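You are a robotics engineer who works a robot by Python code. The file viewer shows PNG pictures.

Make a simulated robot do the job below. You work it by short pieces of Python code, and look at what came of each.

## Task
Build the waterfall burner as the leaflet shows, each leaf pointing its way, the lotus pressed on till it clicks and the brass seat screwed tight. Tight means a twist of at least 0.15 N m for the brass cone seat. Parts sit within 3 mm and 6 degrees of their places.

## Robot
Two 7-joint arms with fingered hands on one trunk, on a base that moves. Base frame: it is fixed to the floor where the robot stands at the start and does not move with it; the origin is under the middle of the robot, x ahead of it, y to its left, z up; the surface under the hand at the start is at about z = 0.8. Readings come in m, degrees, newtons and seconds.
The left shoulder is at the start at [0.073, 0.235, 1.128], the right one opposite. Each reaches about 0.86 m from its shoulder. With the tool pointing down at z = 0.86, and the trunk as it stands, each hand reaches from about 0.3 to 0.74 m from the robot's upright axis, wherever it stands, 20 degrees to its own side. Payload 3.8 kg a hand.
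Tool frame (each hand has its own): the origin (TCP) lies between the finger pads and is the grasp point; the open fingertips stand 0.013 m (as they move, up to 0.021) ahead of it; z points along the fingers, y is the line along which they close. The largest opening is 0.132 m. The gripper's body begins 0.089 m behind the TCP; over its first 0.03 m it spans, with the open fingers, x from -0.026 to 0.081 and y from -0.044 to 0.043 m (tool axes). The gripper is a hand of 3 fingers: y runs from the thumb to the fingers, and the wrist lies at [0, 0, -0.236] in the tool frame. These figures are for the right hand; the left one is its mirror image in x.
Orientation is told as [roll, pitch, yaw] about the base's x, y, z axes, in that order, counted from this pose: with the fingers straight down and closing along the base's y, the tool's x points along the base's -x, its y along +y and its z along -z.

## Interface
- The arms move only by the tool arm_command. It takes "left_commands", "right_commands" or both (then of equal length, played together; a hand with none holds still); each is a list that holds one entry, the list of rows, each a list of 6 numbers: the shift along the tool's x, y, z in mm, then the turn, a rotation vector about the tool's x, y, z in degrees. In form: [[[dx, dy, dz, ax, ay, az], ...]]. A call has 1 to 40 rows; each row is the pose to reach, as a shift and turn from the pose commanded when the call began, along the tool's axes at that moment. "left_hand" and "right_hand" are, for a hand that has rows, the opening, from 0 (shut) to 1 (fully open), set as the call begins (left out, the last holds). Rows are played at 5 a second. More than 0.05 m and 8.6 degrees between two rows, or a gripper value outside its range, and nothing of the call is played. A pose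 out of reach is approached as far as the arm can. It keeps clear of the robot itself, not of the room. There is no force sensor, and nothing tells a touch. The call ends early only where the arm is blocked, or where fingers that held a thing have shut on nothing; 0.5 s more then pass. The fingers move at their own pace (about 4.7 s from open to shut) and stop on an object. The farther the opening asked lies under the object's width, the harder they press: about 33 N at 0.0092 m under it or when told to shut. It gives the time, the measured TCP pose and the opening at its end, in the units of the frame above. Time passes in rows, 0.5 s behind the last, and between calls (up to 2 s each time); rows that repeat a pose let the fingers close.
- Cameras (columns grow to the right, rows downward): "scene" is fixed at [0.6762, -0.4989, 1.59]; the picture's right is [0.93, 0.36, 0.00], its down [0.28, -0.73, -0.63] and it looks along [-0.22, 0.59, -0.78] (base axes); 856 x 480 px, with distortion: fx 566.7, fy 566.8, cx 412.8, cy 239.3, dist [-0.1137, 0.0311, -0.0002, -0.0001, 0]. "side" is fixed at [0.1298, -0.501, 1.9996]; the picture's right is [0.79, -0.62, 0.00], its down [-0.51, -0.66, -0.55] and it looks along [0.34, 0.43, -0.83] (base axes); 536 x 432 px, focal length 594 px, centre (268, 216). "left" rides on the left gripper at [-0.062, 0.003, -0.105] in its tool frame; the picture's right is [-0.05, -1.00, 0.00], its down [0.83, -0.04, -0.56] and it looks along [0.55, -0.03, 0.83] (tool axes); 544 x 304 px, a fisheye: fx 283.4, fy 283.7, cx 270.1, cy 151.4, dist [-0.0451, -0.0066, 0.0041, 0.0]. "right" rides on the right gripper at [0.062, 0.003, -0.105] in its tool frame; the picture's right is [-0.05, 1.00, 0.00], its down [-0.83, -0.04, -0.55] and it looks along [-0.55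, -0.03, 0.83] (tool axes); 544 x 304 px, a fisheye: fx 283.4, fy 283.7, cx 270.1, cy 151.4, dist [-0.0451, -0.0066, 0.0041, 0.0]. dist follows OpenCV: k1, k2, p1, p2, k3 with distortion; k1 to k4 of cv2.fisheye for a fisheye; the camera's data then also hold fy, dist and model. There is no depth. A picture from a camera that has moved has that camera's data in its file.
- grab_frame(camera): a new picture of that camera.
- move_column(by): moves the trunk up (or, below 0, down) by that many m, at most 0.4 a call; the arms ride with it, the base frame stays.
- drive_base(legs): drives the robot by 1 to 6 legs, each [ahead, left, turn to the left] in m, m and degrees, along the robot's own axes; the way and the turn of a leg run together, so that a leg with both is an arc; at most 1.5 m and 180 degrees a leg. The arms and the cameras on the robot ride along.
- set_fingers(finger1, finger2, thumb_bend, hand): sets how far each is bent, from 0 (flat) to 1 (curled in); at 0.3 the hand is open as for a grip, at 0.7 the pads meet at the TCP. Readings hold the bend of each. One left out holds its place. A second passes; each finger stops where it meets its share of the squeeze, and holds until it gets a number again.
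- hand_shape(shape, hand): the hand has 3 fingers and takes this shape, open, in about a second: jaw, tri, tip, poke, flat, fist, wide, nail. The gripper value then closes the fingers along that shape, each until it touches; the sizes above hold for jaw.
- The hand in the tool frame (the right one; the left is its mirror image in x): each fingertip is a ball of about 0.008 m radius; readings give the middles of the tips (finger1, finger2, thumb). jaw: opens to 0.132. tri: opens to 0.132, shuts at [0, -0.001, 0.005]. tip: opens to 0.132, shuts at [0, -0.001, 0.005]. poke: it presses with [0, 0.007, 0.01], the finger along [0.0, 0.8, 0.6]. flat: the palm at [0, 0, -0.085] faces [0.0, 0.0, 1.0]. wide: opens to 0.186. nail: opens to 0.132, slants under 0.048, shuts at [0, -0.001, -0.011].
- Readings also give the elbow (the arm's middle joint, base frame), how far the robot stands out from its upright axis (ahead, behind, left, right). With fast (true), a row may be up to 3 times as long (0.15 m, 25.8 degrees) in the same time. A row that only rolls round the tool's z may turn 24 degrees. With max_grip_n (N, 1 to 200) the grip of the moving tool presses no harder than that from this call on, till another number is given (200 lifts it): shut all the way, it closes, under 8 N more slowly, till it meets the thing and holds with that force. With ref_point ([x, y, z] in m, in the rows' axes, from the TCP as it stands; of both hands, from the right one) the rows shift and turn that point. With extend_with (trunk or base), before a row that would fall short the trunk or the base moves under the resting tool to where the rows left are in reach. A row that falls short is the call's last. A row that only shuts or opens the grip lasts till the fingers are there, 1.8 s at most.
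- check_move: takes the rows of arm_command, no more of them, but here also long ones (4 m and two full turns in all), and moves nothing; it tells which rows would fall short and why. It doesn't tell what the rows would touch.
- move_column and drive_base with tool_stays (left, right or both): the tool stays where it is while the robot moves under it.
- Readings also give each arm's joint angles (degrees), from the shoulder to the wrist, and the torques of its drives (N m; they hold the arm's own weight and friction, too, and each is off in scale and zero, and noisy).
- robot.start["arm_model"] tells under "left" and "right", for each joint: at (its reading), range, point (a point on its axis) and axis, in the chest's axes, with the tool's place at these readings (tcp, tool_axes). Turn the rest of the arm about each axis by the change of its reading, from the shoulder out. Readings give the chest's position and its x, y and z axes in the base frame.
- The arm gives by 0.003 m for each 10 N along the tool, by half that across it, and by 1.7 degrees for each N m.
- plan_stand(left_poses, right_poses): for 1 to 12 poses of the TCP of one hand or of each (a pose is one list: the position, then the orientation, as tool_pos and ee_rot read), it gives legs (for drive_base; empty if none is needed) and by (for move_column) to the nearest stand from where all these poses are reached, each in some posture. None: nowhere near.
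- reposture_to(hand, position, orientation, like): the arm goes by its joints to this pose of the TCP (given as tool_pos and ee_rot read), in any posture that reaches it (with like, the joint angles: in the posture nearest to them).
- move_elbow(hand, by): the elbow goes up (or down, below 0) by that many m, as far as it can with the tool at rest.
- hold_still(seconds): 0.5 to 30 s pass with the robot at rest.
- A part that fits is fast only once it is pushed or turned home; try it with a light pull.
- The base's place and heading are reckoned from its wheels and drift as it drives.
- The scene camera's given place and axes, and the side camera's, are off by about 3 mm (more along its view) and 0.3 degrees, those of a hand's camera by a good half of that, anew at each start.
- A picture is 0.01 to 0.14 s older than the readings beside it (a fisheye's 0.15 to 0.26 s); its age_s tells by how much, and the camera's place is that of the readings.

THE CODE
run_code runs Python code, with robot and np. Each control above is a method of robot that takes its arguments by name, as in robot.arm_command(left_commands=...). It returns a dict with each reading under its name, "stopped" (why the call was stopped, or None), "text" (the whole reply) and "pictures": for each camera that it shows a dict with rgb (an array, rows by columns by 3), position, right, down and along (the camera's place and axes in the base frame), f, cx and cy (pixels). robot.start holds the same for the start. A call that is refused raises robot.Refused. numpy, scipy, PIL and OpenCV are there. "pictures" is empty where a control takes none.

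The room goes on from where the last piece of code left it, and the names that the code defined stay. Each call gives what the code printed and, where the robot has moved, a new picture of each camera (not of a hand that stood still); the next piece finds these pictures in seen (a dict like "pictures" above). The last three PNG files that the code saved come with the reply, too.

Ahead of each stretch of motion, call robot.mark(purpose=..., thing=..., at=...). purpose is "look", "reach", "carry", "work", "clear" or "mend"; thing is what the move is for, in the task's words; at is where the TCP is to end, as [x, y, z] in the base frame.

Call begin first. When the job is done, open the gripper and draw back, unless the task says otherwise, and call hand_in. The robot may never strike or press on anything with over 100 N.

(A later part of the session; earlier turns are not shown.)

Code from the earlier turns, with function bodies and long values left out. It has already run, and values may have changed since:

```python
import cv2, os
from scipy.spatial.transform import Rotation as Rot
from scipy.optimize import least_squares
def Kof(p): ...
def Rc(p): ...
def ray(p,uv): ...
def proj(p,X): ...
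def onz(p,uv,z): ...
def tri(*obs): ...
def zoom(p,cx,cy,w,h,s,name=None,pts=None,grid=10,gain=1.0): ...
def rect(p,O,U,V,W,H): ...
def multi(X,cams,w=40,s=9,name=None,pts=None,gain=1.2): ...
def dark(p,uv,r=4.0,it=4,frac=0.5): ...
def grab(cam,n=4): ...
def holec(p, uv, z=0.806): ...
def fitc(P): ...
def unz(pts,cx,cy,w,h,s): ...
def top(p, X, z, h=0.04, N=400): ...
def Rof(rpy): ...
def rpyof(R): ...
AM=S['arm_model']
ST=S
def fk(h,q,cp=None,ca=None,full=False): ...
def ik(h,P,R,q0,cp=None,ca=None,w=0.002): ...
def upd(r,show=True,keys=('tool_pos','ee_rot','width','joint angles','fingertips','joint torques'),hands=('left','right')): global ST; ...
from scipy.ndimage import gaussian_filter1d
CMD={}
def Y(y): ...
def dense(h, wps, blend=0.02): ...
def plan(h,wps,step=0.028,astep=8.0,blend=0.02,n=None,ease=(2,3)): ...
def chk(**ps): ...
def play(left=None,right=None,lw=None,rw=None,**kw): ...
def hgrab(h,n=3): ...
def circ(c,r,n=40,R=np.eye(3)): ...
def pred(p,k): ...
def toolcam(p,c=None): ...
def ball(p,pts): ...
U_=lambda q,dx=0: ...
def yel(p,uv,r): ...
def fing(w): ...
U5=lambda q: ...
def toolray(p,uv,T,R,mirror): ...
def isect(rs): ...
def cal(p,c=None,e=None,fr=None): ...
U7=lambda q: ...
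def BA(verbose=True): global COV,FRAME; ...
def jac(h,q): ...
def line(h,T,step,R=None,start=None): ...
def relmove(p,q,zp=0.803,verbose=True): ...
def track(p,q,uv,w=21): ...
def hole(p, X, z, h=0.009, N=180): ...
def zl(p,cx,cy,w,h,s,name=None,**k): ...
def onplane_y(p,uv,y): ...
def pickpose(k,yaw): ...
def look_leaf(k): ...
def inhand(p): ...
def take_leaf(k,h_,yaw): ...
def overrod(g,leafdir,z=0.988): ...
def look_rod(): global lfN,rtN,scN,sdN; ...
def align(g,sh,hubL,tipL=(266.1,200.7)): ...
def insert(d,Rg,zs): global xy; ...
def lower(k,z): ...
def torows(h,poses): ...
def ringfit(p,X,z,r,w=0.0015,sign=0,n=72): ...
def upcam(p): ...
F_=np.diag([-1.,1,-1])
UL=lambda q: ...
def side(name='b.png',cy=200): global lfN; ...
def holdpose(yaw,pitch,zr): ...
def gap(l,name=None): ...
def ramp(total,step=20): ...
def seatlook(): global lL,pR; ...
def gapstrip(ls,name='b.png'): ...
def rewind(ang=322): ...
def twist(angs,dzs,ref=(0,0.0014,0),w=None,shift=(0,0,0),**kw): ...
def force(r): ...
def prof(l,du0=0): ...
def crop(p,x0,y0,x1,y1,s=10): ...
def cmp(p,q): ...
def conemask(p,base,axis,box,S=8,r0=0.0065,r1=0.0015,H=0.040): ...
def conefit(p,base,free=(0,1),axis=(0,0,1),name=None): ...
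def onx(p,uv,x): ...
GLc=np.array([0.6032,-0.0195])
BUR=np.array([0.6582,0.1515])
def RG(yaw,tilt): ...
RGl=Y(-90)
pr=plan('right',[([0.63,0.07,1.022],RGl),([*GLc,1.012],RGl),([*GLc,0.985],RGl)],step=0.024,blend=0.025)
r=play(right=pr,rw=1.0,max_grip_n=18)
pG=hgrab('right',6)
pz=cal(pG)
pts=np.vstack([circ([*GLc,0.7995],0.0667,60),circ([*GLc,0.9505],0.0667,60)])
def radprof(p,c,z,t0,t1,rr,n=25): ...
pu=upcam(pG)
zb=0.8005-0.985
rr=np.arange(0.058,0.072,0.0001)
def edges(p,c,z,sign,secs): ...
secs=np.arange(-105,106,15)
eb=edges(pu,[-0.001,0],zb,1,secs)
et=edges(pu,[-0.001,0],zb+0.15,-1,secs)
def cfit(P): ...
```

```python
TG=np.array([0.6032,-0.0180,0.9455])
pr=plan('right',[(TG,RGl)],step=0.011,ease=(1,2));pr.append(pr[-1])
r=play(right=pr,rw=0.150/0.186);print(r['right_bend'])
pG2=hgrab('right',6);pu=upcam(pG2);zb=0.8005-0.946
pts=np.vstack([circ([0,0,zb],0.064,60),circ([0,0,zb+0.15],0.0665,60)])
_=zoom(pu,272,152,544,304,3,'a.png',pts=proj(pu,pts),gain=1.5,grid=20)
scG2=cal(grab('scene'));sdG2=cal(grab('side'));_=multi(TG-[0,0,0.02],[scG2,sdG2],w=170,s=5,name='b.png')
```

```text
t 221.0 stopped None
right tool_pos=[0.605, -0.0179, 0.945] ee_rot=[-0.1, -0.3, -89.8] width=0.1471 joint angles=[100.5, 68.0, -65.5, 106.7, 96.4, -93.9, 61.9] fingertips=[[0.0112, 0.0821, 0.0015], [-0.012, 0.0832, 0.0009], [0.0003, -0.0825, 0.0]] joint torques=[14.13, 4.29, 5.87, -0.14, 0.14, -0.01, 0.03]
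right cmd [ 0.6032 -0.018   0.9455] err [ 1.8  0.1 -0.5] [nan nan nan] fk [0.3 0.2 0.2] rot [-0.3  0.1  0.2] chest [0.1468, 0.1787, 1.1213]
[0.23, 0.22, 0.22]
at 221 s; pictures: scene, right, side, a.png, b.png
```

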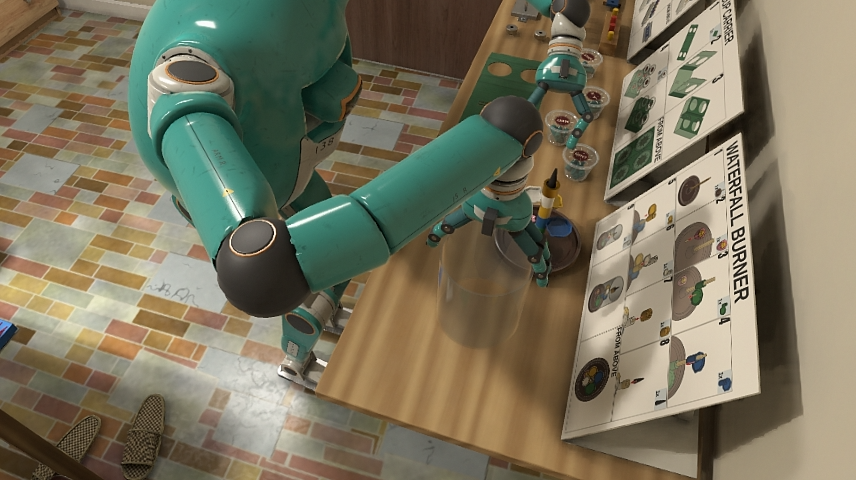

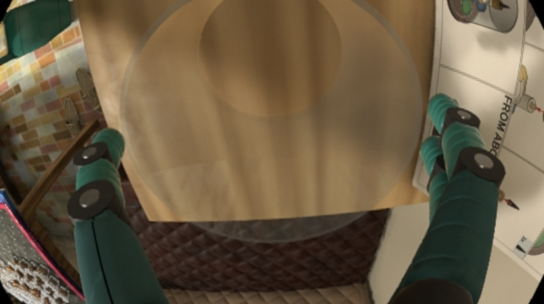

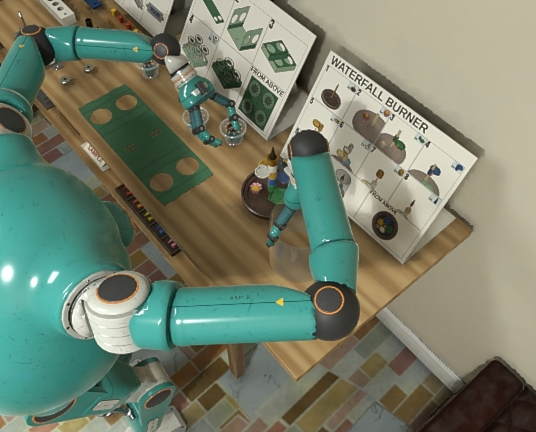

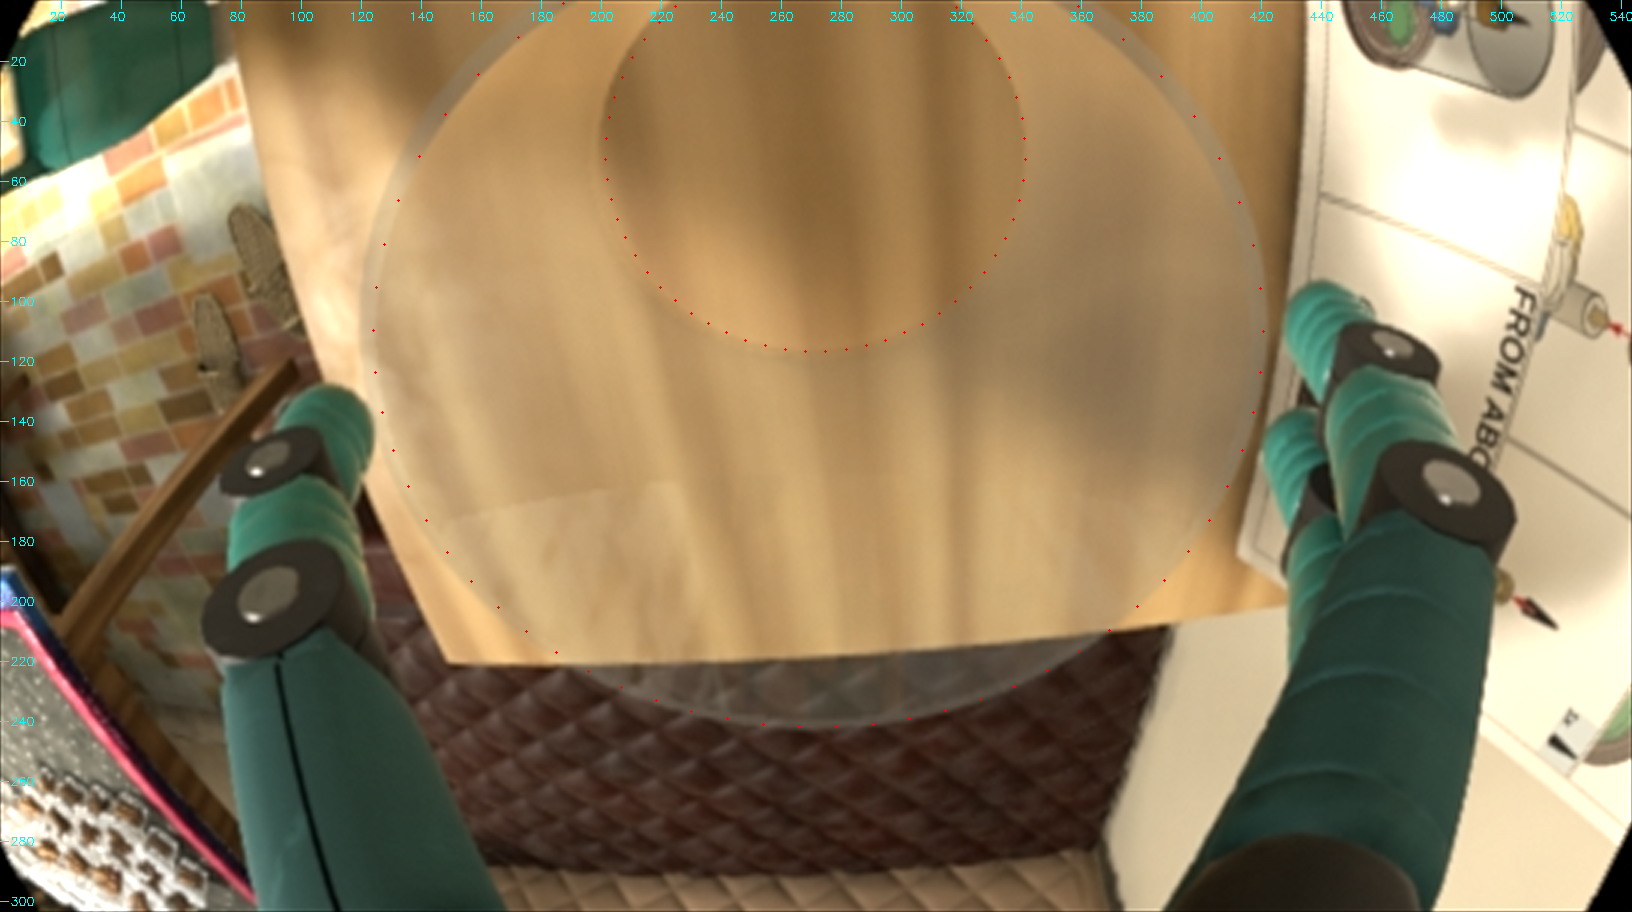

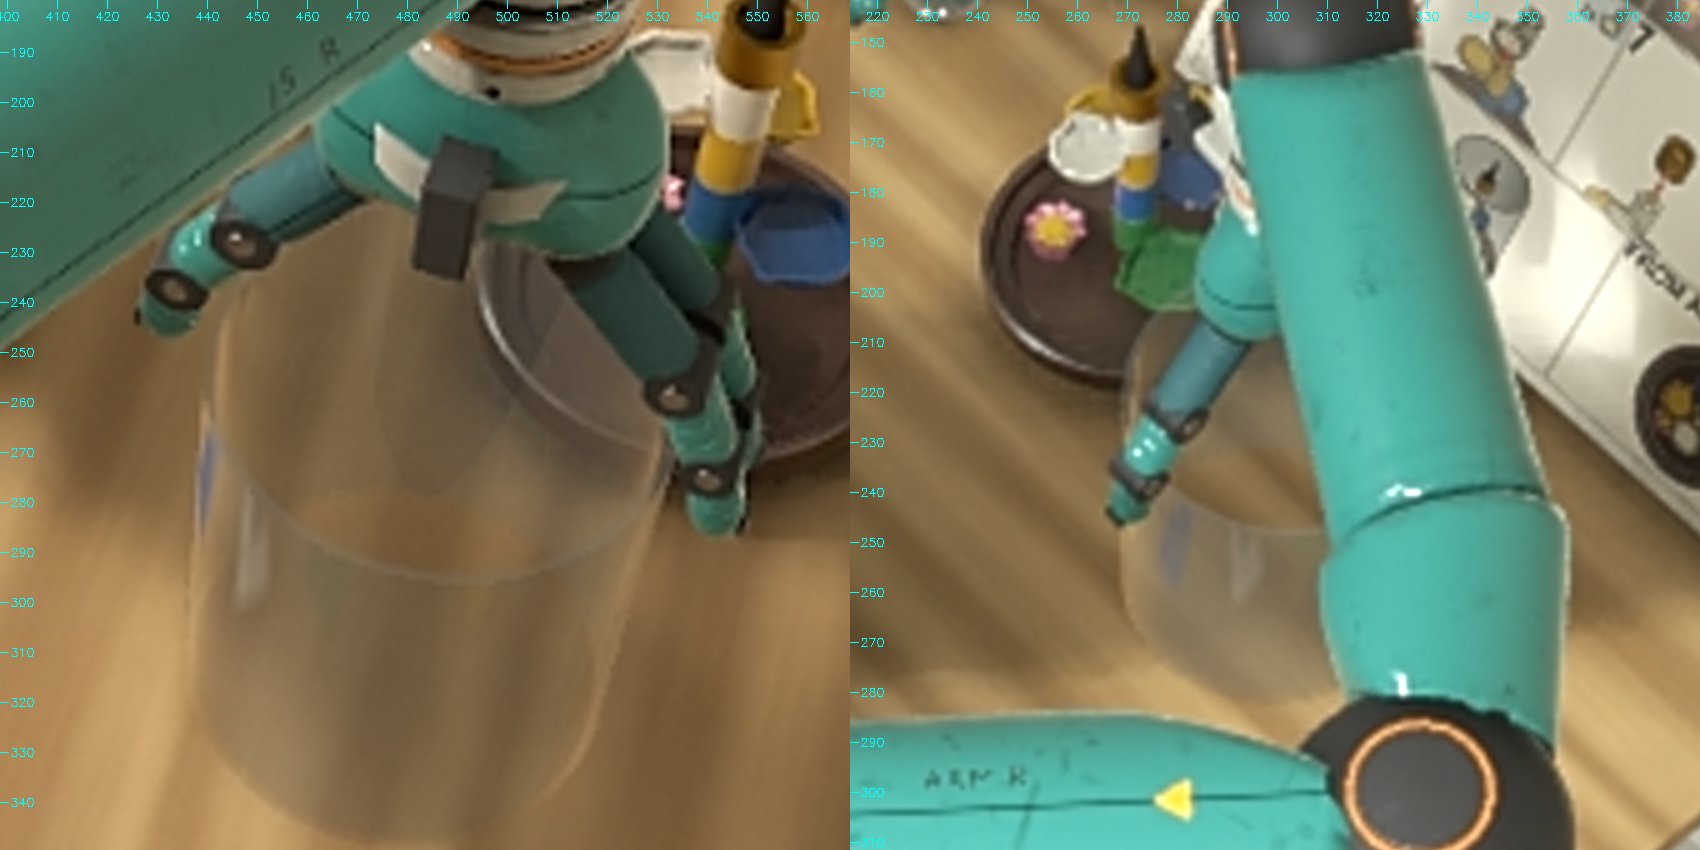

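```python
T,R=CMD['right'];tq0=np.array(ST['right_joint torques'])
r=play(right=[(T,R)],rw=0.118/0.186,max_grip_n=15);print(r['right_bend'])
pG3=hgrab('right',6);pu=upcam(pG3)
_=zoom(pu,272,152,544,304,3,'a.png',pts=proj(pu,pts),gain=1.5,grid=20)
scG3=cal(grab('scene'));sdG3=cal(grab('side'));_=multi(TG-[0,0,0.02],[scG3,sdG3],w=170,s=5,name='b.png')
```

```text
t 222.3 stopped None
right tool_pos=[0.6064, -0.0169, 0.9458] ee_rot=[-0.2, -0.3, -89.9] width=0.1274 joint angles=[100.6, 68.0, -65.5, 106.5, 96.6, -94.0, 61.9] fingertips=[[0.0121, 0.0722, 0.0048], [-0.0124, 0.0716, 0.0051], [0.0005, -0.0755, 0.0029]] joint torques=[14.12, 3.05, 5.62, 0.08, 0.31, -0.07, -0.08]
right cmd [ 0.6032 -0.018   0.9455] err [3.2 1.1 0.3] [nan nan nan] fk [ 0.5 -0.   1.1] rot [-0.3  0.2  0.1] chest [0.1469, 0.1788, 1.1214]
[0.31, 0.31, 0.31]
at 222 s; pictures: scene, right, side, a.png, b.png
```

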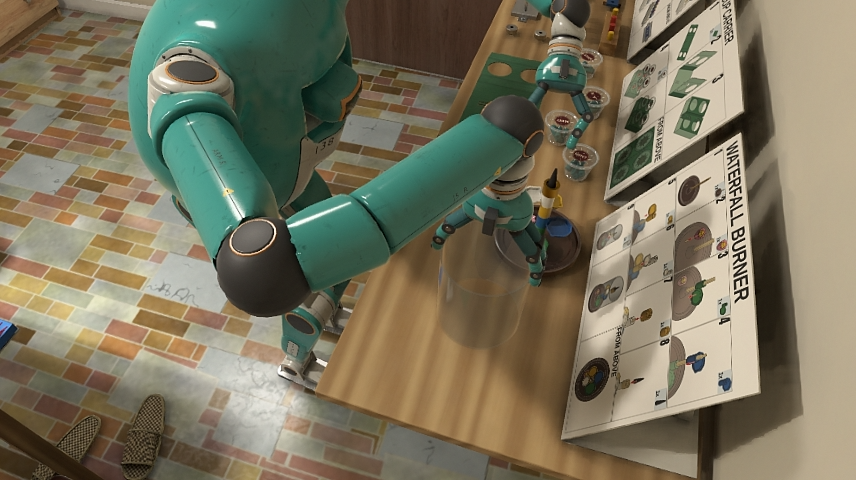

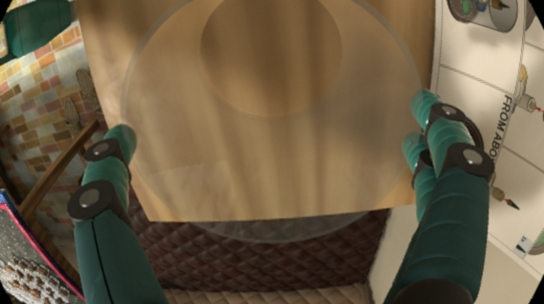

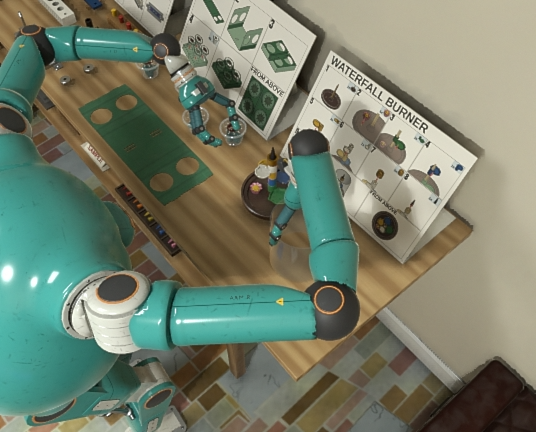

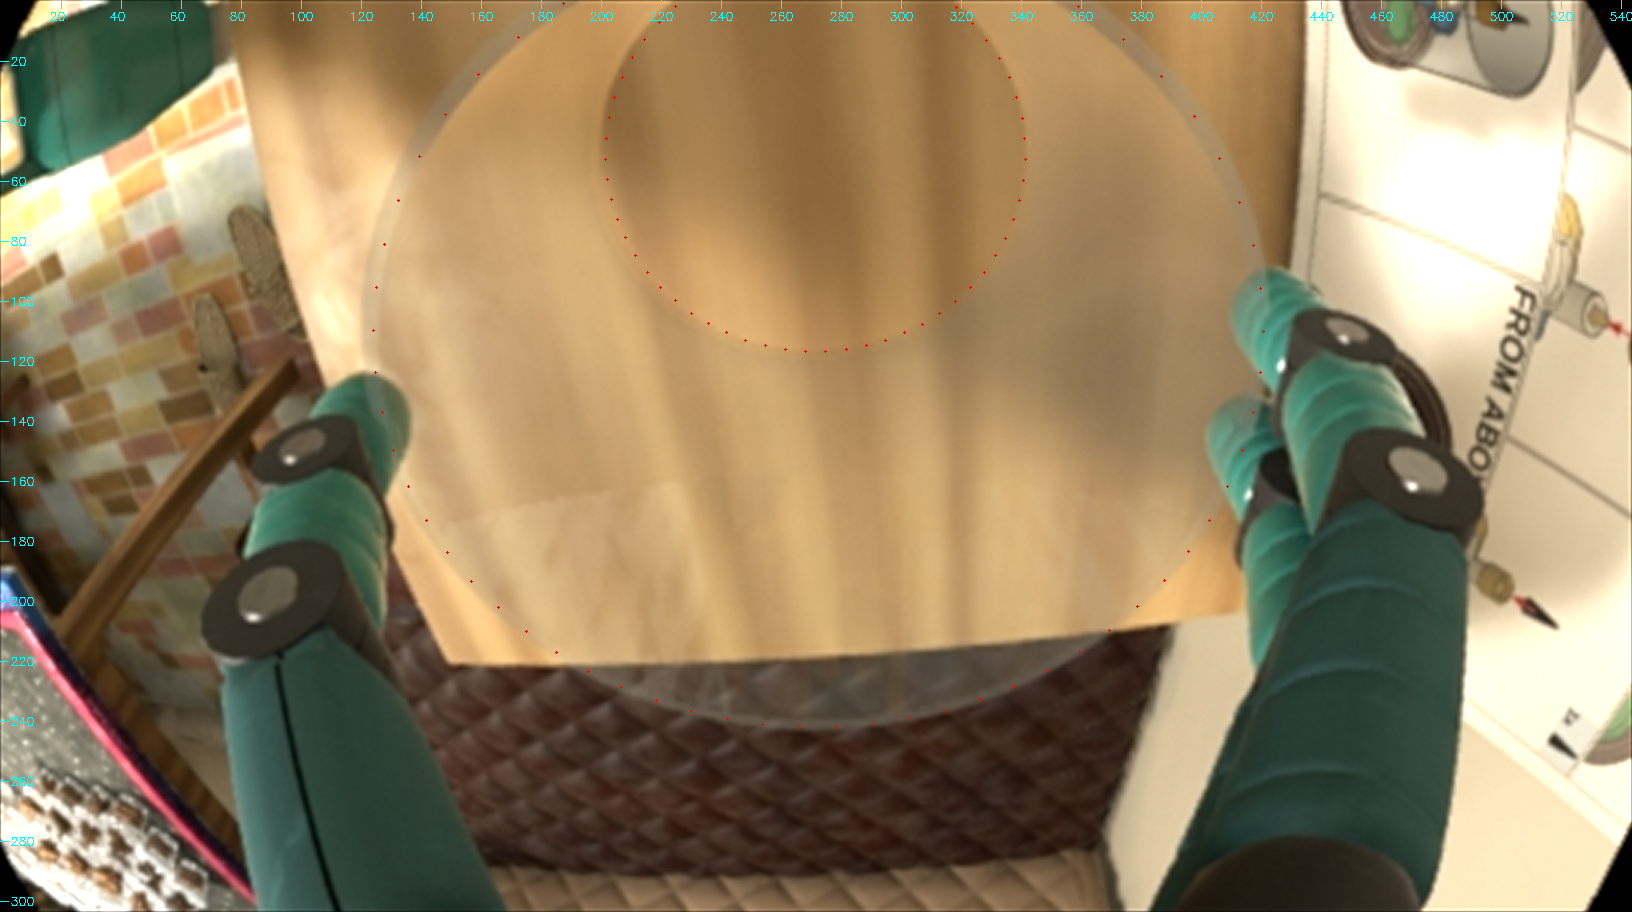

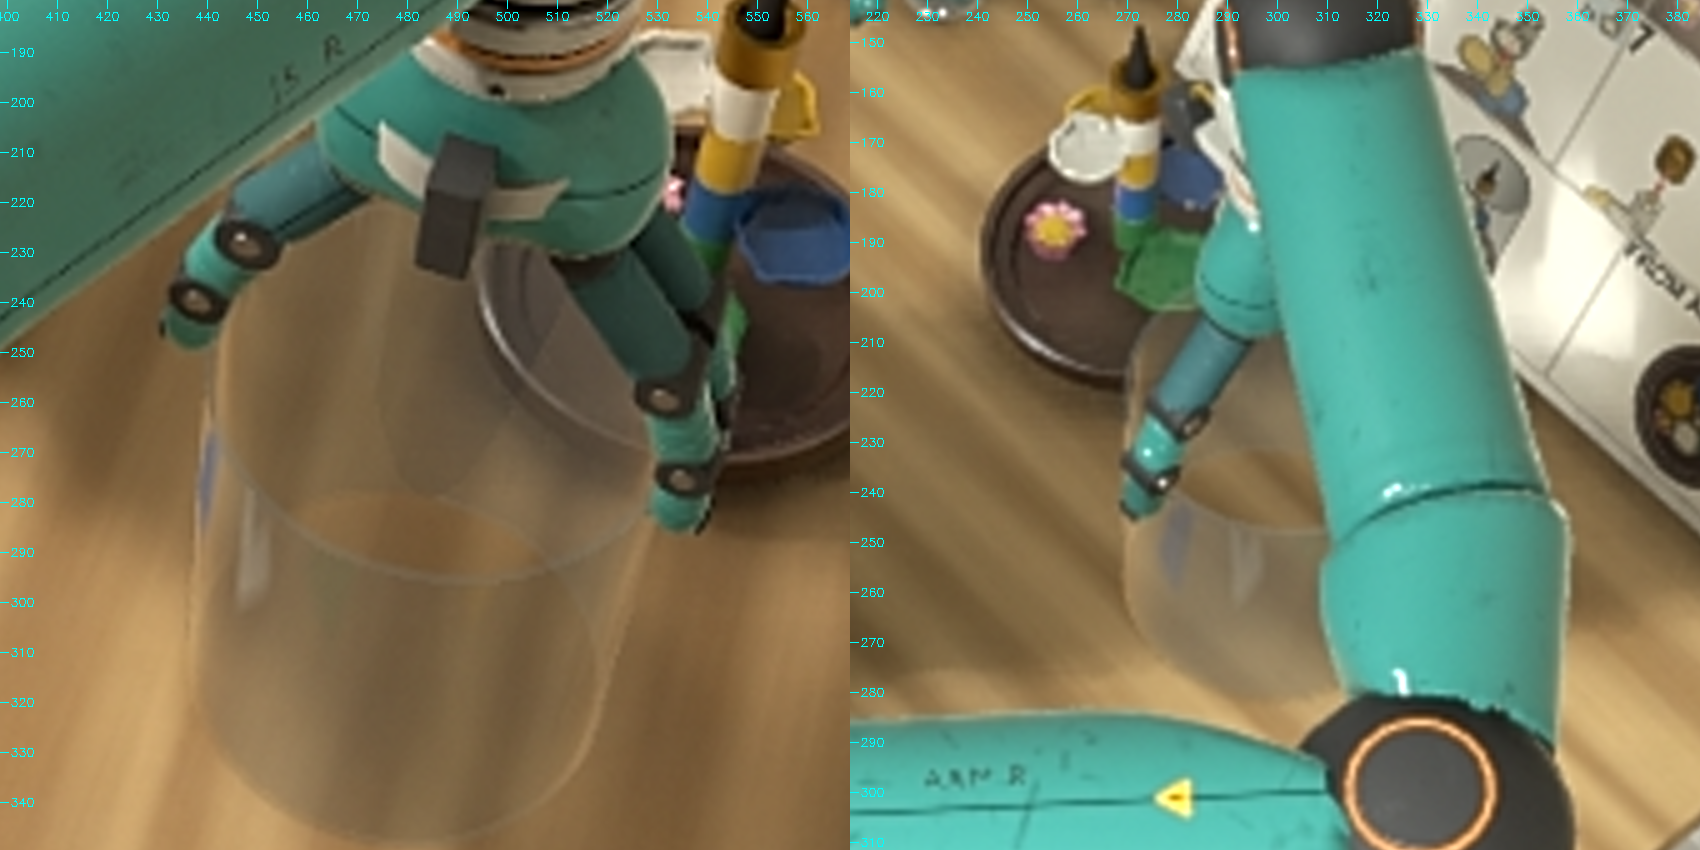

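```python
T,R=CMD['right']
robot.mark(purpose='carry',thing='glass tube',at=[float(BUR[0]),float(BUR[1]),0.960])
r=play(right=[(T+[0,0,z],R) for z in (0.002,0.005,0.009,0.012,0.013)]);print(force(r))
pG4=hgrab('right',6);pu=upcam(pG4)
_=zoom(pu,272,152,544,304,3,'a.png',pts=proj(pu,pts),gain=1.5,grid=20)
scG4=cal(grab('scene'));sdG4=cal(grab('side'));_=multi(TG-[0,0,0.04],[scG4,sdG4],w=170,s=5,name='b.png')
```

```text
t 223.6 stopped None
right tool_pos=[0.6044, -0.0169, 0.9584] ee_rot=[0.0, -0.3, -89.9] width=0.1274 joint angles=[101.6, 68.2, -64.8, 106.5, 97.6, -95.2, 62.0] fingertips=[[0.0121, 0.0722, 0.0048], [-0.0124, 0.0716, 0.0051], [0.0005, -0.0755, 0.0029]] joint torques=[15.03, 3.62, 6.75, -0.38, 0.14, -0.07, 0.1]
right cmd [ 0.6032 -0.018   0.9585] err [ 1.2  1.1 -0.1] [nan nan nan] fk [-0.9  0.5 -0.4] rot [-0.3 -0.   0.1] chest [0.1469, 0.1787, 1.1213]
[ 0.0673 -0.3592 -2.1544 -0.1023]
at 224 s; pictures: scene, right, side, a.png, b.png
```

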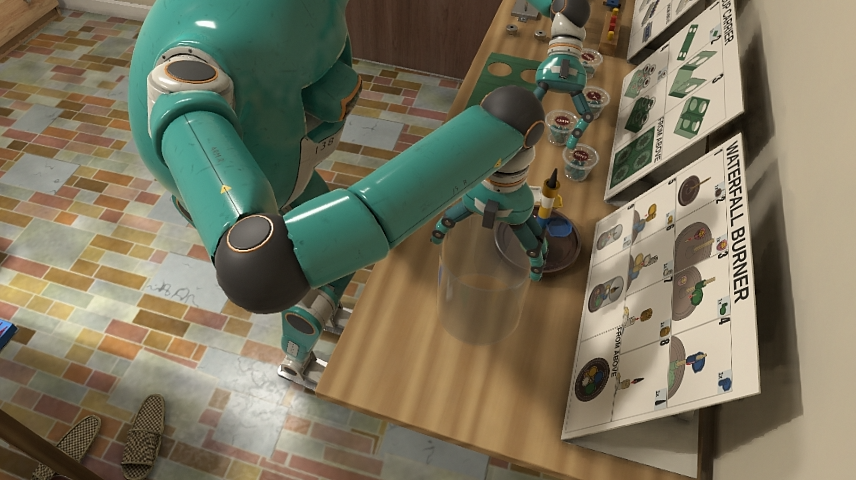

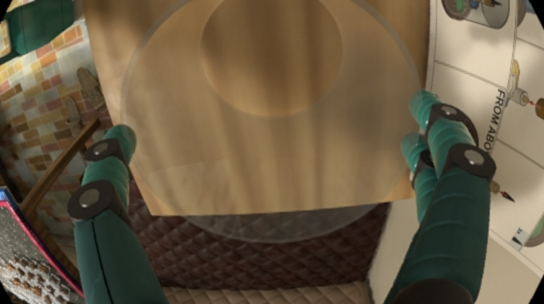

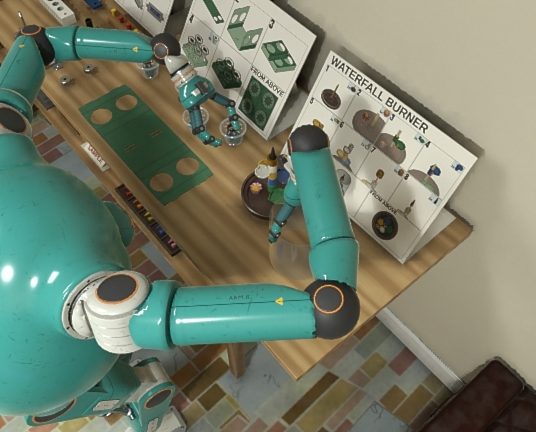

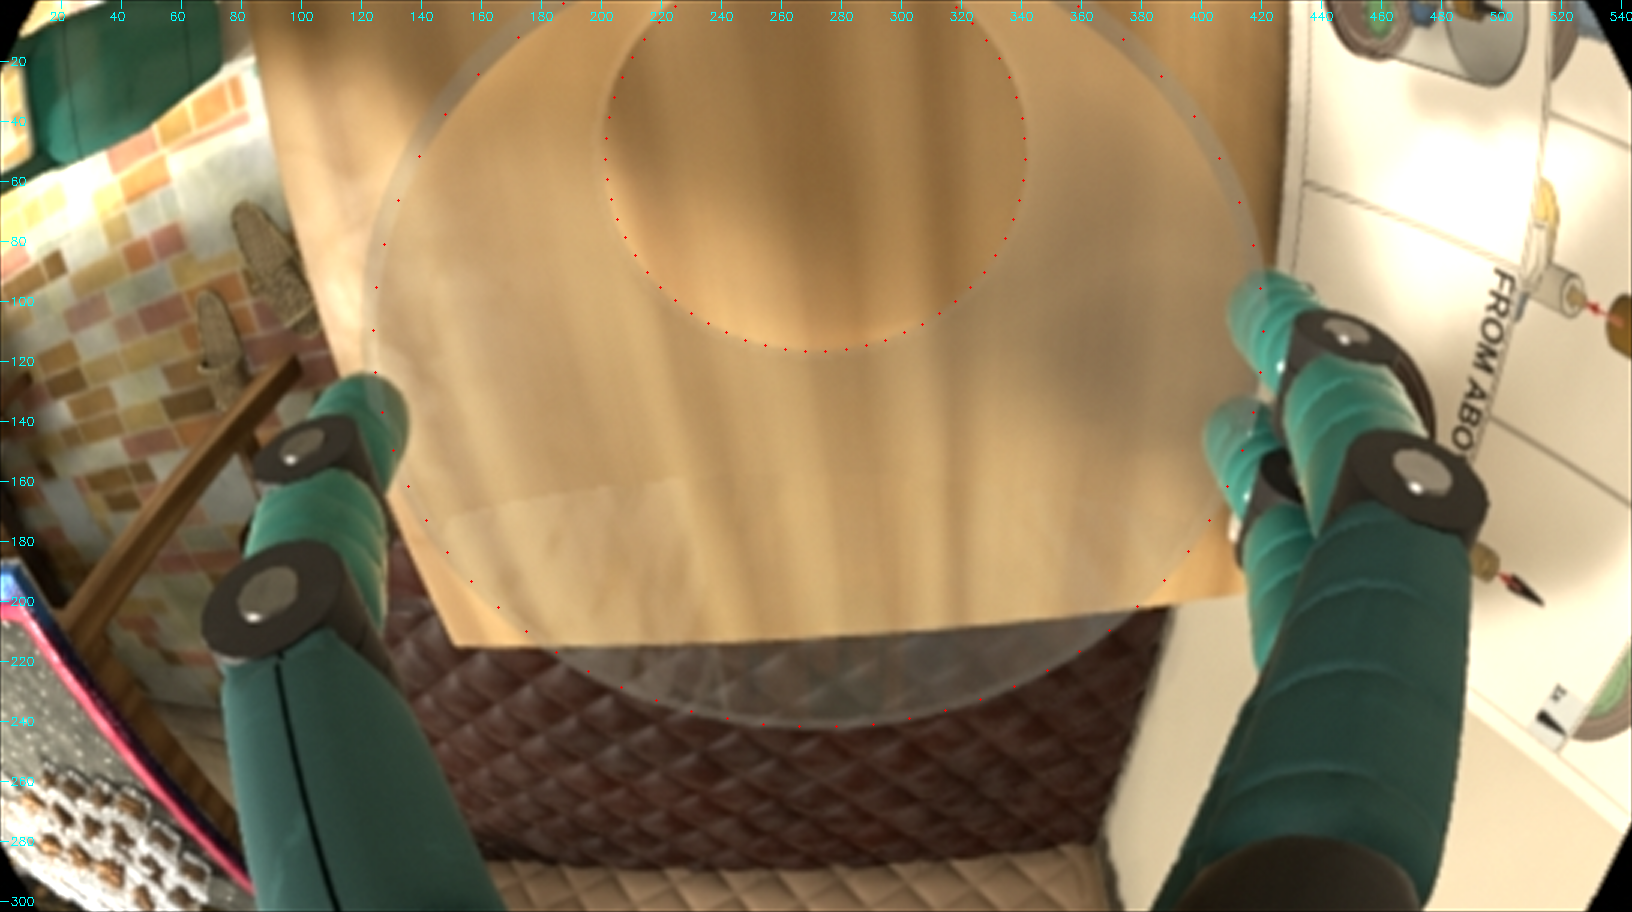

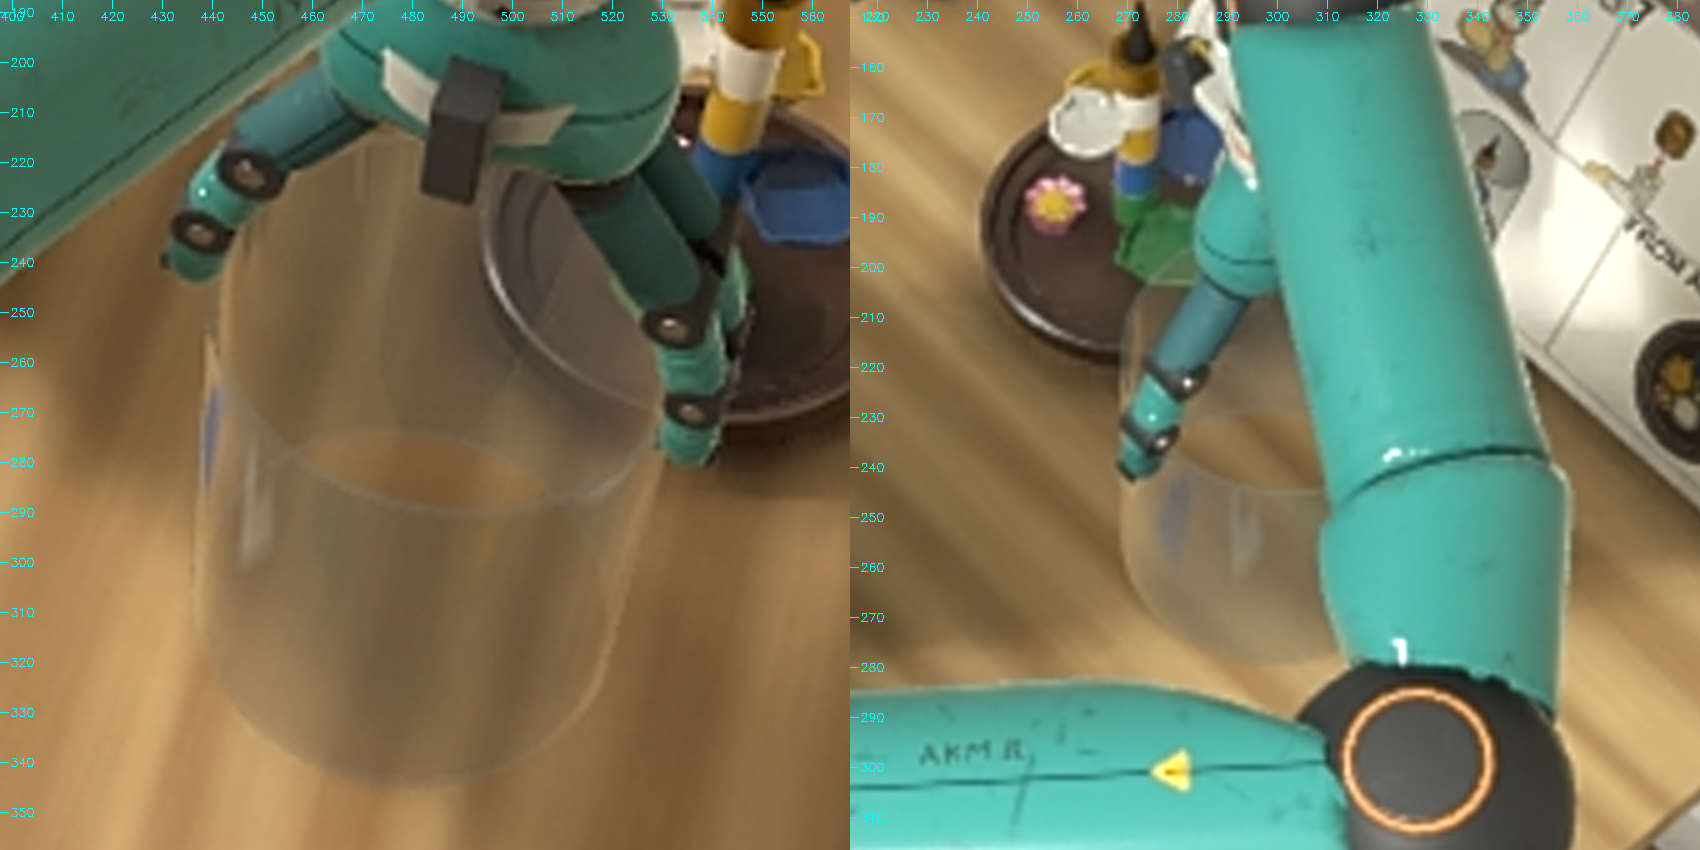

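```python
T,R=CMD['right'];dv=np.r_[BUR-T[:2],0];dv/=np.linalg.norm(dv);B0=np.array([T[0],T[1],0])
pr=plan('right',[(B0+dv*0.012+[0,0,1.09],R),(B0+dv*0.065+[0,0,1.155],R),([*BUR,1.155],R),([*BUR,1.095],R)],step=0.020,blend=0.025,ease=(3,4));pr.append(pr[-1])
print(np.array([[*p,np.linalg.norm(p[:2]-BUR)-0.067,p[2]-0.146] for p,_ in pr]))
c_=chk(right=pr)
if 'every row is in reach' in c_['text']:
    r=play(right=pr)
    pG5=hgrab('right',6);pu=upcam(pG5);T,R=CMD['right'];Mh=F_@R.T
    dc=Mh@(np.array([*BUR,0.8205])-T)
    _=zoom(pu,272,70,230,140,7,'a.png',pts=np.vstack([proj(pu,pts),proj(pu,circ(dc,0.075,60)),proj(pu,circ(dc+[0,0,0.132],0.0132,20))]),gain=1.6,grid=20)
    lG5=hgrab('left',6);_=zoom(lG5,265,152,260,304,3,'b.png',gain=1.2)
```

```text
[[ 0.6033 -0.0176  0.9633  0.1108  0.8173]
 [ 0.6036 -0.0167  0.973   0.1099  0.827 ]
 [ 0.604  -0.0155  0.9874  0.1086  0.8414]
 [ 0.6046 -0.0138  1.0067  0.1068  0.8607]
 [ 0.6051 -0.0121  1.0259  0.105   0.8799]
 [ 0.6056 -0.0105  1.0452  0.1033  0.8992]
 [ 0.6062 -0.0088  1.0645  0.1015  0.9185]
 [ 0.6072 -0.0058  1.0836  0.0983  0.9376]
 [ 0.6098  0.0024  1.1008  0.0898  0.9548]
 [ 0.6135  0.0137  1.1161  0.0779  0.9701]
 [ 0.6172  0.0253  1.1311  0.0657  0.9851]
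 [ 0.6213  0.0376  1.1454  0.0527  0.9994]
 [ 0.6265  0.0539  1.1538  0.0356  1.0078]
 [ 0.6325  0.0723  1.155   0.0163  1.009 ]
 [ 0.6385  0.0907  1.155  -0.003   1.009 ]
 [ 0.6444  0.1091  1.155  -0.0224  1.009 ]
 [ 0.6504  0.1275  1.1549 -0.0417  1.0089]
 [ 0.6562  0.1453  1.1513 -0.0605  1.0053]
 [ 0.6581  0.1513  1.1337 -0.0668  0.9877]
 [ 0.6582  0.1515  1.1182 -0.067   0.9722]
 [ 0.6582  0.1515  1.1066 -0.067   0.9606]
 [ 0.6582  0.1515  1.0989 -0.067   0.9529]
 [ 0.6582  0.1515  1.095  -0.067   0.949 ]
 [ 0.6582  0.1515  1.095  -0.067   0.949 ]]
{'right': 24} every row is in reach
right fingertips at the last pose, as now bent (base frame): [[0.731, 0.164, 1.091], [0.731, 0.14, 1.091], [0.583, 0.152, 1.093]]
t 228.6 stopped None
right tool_pos=[0.6594, 0.1529, 1.0967] ee_rot=[-0.1, 0.2, -90.0] width=0.1274 joint angles=[131.4, 39.3, -79.0, 67.7, 111.2, -100.7, 59.0] fingertips=[[0.0121, 0.0722, 0.0048], [-0.0124, 0.0716, 0.0051], [-0.0005, -0.0747, 0.0029]] joint torques=[17.66, 4.52, 5.89, -1.6, 0.13, 0.14, -0.06]
right cmd [0.6582 0.1515 1.095 ] err [1.2 1.4 1.7] [nan nan nan] fk [-0.2  0.1  1.8] rot [0.2 0.1 0. ] chest [0.147, 0.1787, 1.1212]
at 229 s; pictures: scene, right, side, a.png, b.png
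```

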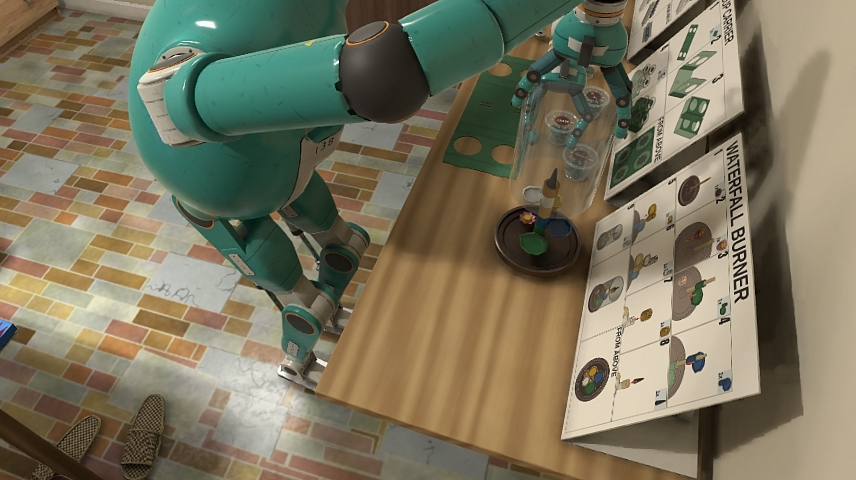

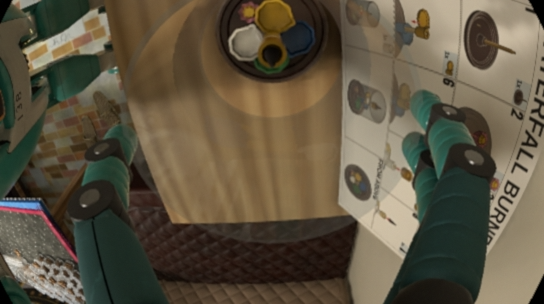

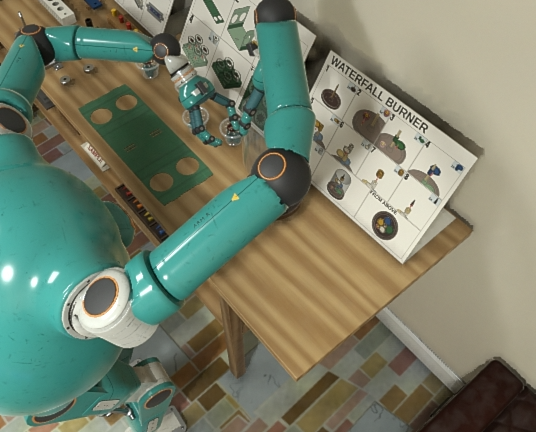

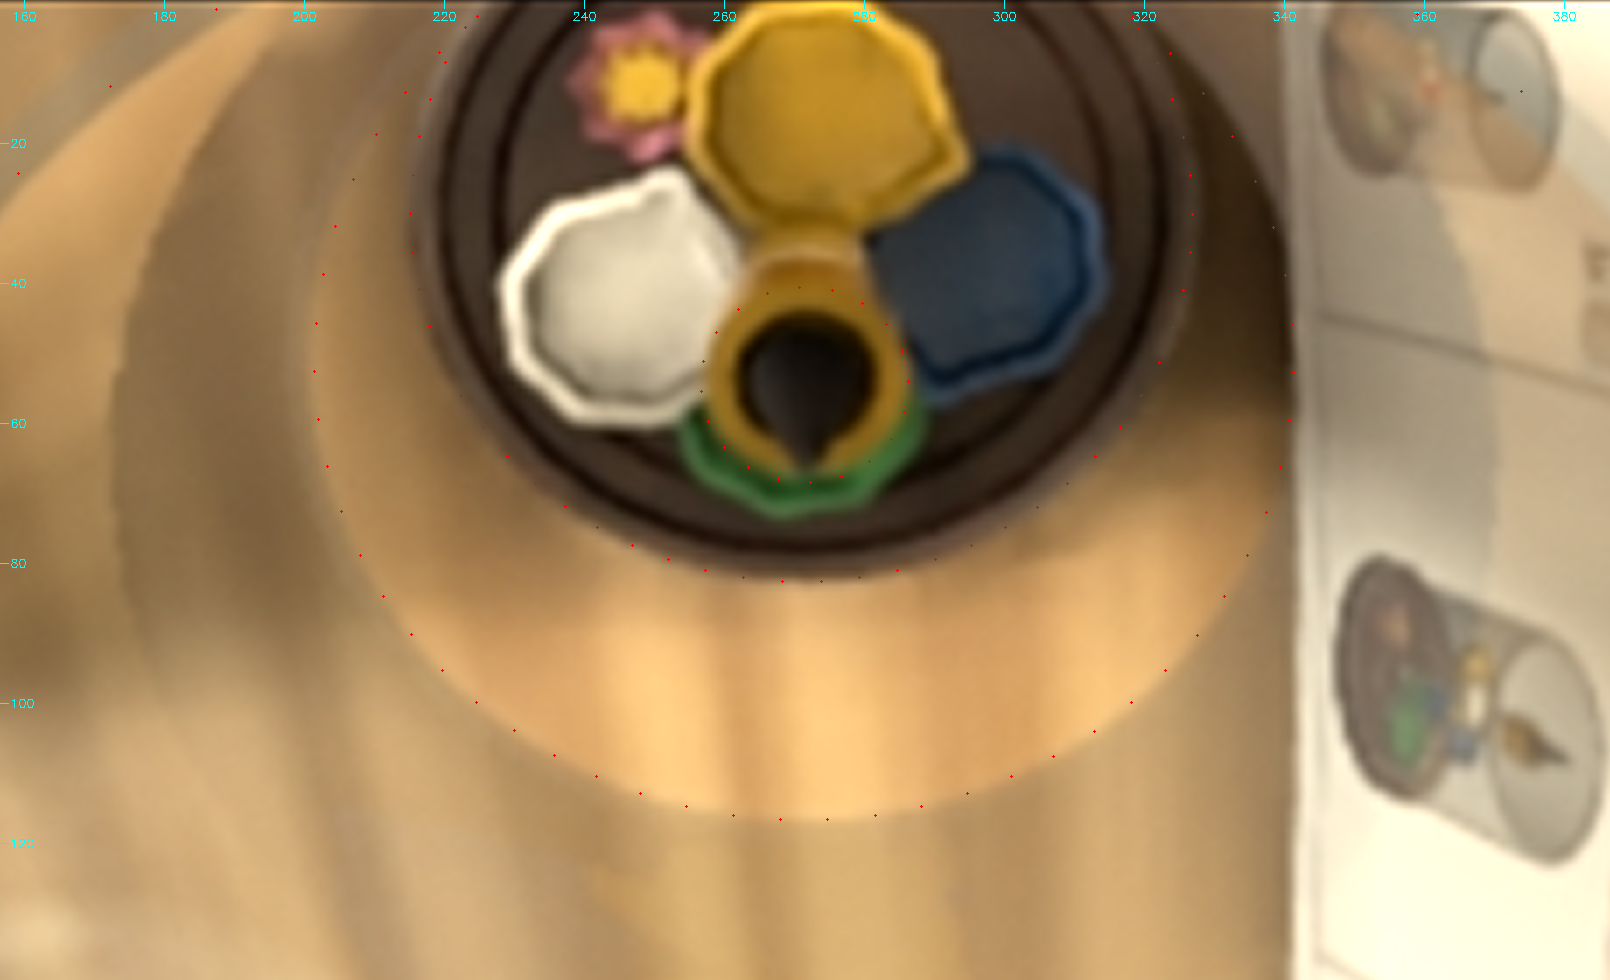

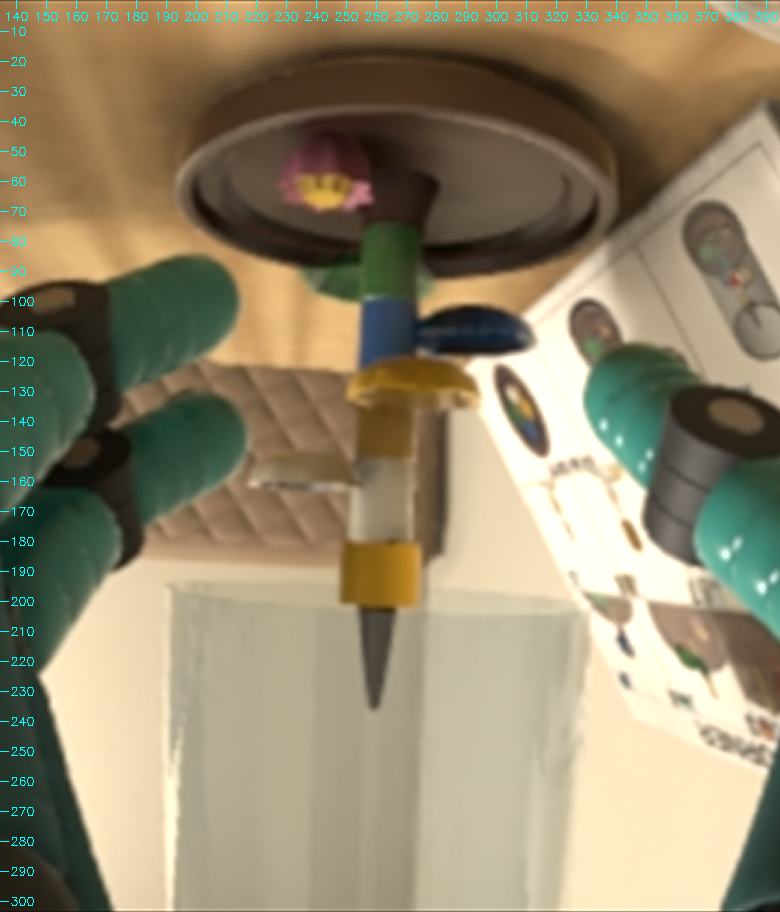

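```python
T,R=CMD['right']
pr=plan('right',[([T[0]+0.0006,T[1]+0.0003,0.971],R)],step=0.016,ease=(2,4));pr.append(pr[-1])
r=play(right=pr);print(force(r))
pG6=hgrab('right',6);pu=upcam(pG6);T,R=CMD['right'];Mh=F_@R.T
dc=np.array([0,0,0.8205-T[2]])
_=zoom(pu,272,70,200,140,8,'a.png',pts=np.vstack([proj(pu,pts),proj(pu,circ(dc,0.075,60))]),gain=1.8,grid=20)
lG6=hgrab('left',6);_=zoom(lG6,266,70,180,120,8,'b.png',gain=1.6)
scG6=cal(grab('scene'));_=multi(np.array([*BUR,0.84]),[scG6],w=120,s=8,name='c.png',gain=1.6)
```

```text
t 231.3 stopped None
right tool_pos=[0.6601, 0.1535, 0.9708] ee_rot=[-0.1, 0.2, -90.0] width=0.1275 joint angles=[121.4, 40.2, -84.0, 78.6, 105.5, -87.5, 63.7] fingertips=[[0.0121, 0.0722, 0.0048], [-0.0124, 0.0716, 0.0051], [-0.0005, -0.0747, 0.0029]] joint torques=[18.16, 4.93, 6.35, -1.16, 0.13, 0.16, 0.03]
right cmd [0.6588 0.1518 0.971 ] err [ 1.3  1.7 -0.2] [nan nan nan] fk [-0.5  0.8  0.2] rot [0.2 0.1 0. ] chest [0.147, 0.1788, 1.1213]
[ 0.7389  0.2124  2.1917 -0.0468]
at 231 s; pictures: scene, right, side, a.png, b.png, c.png
```

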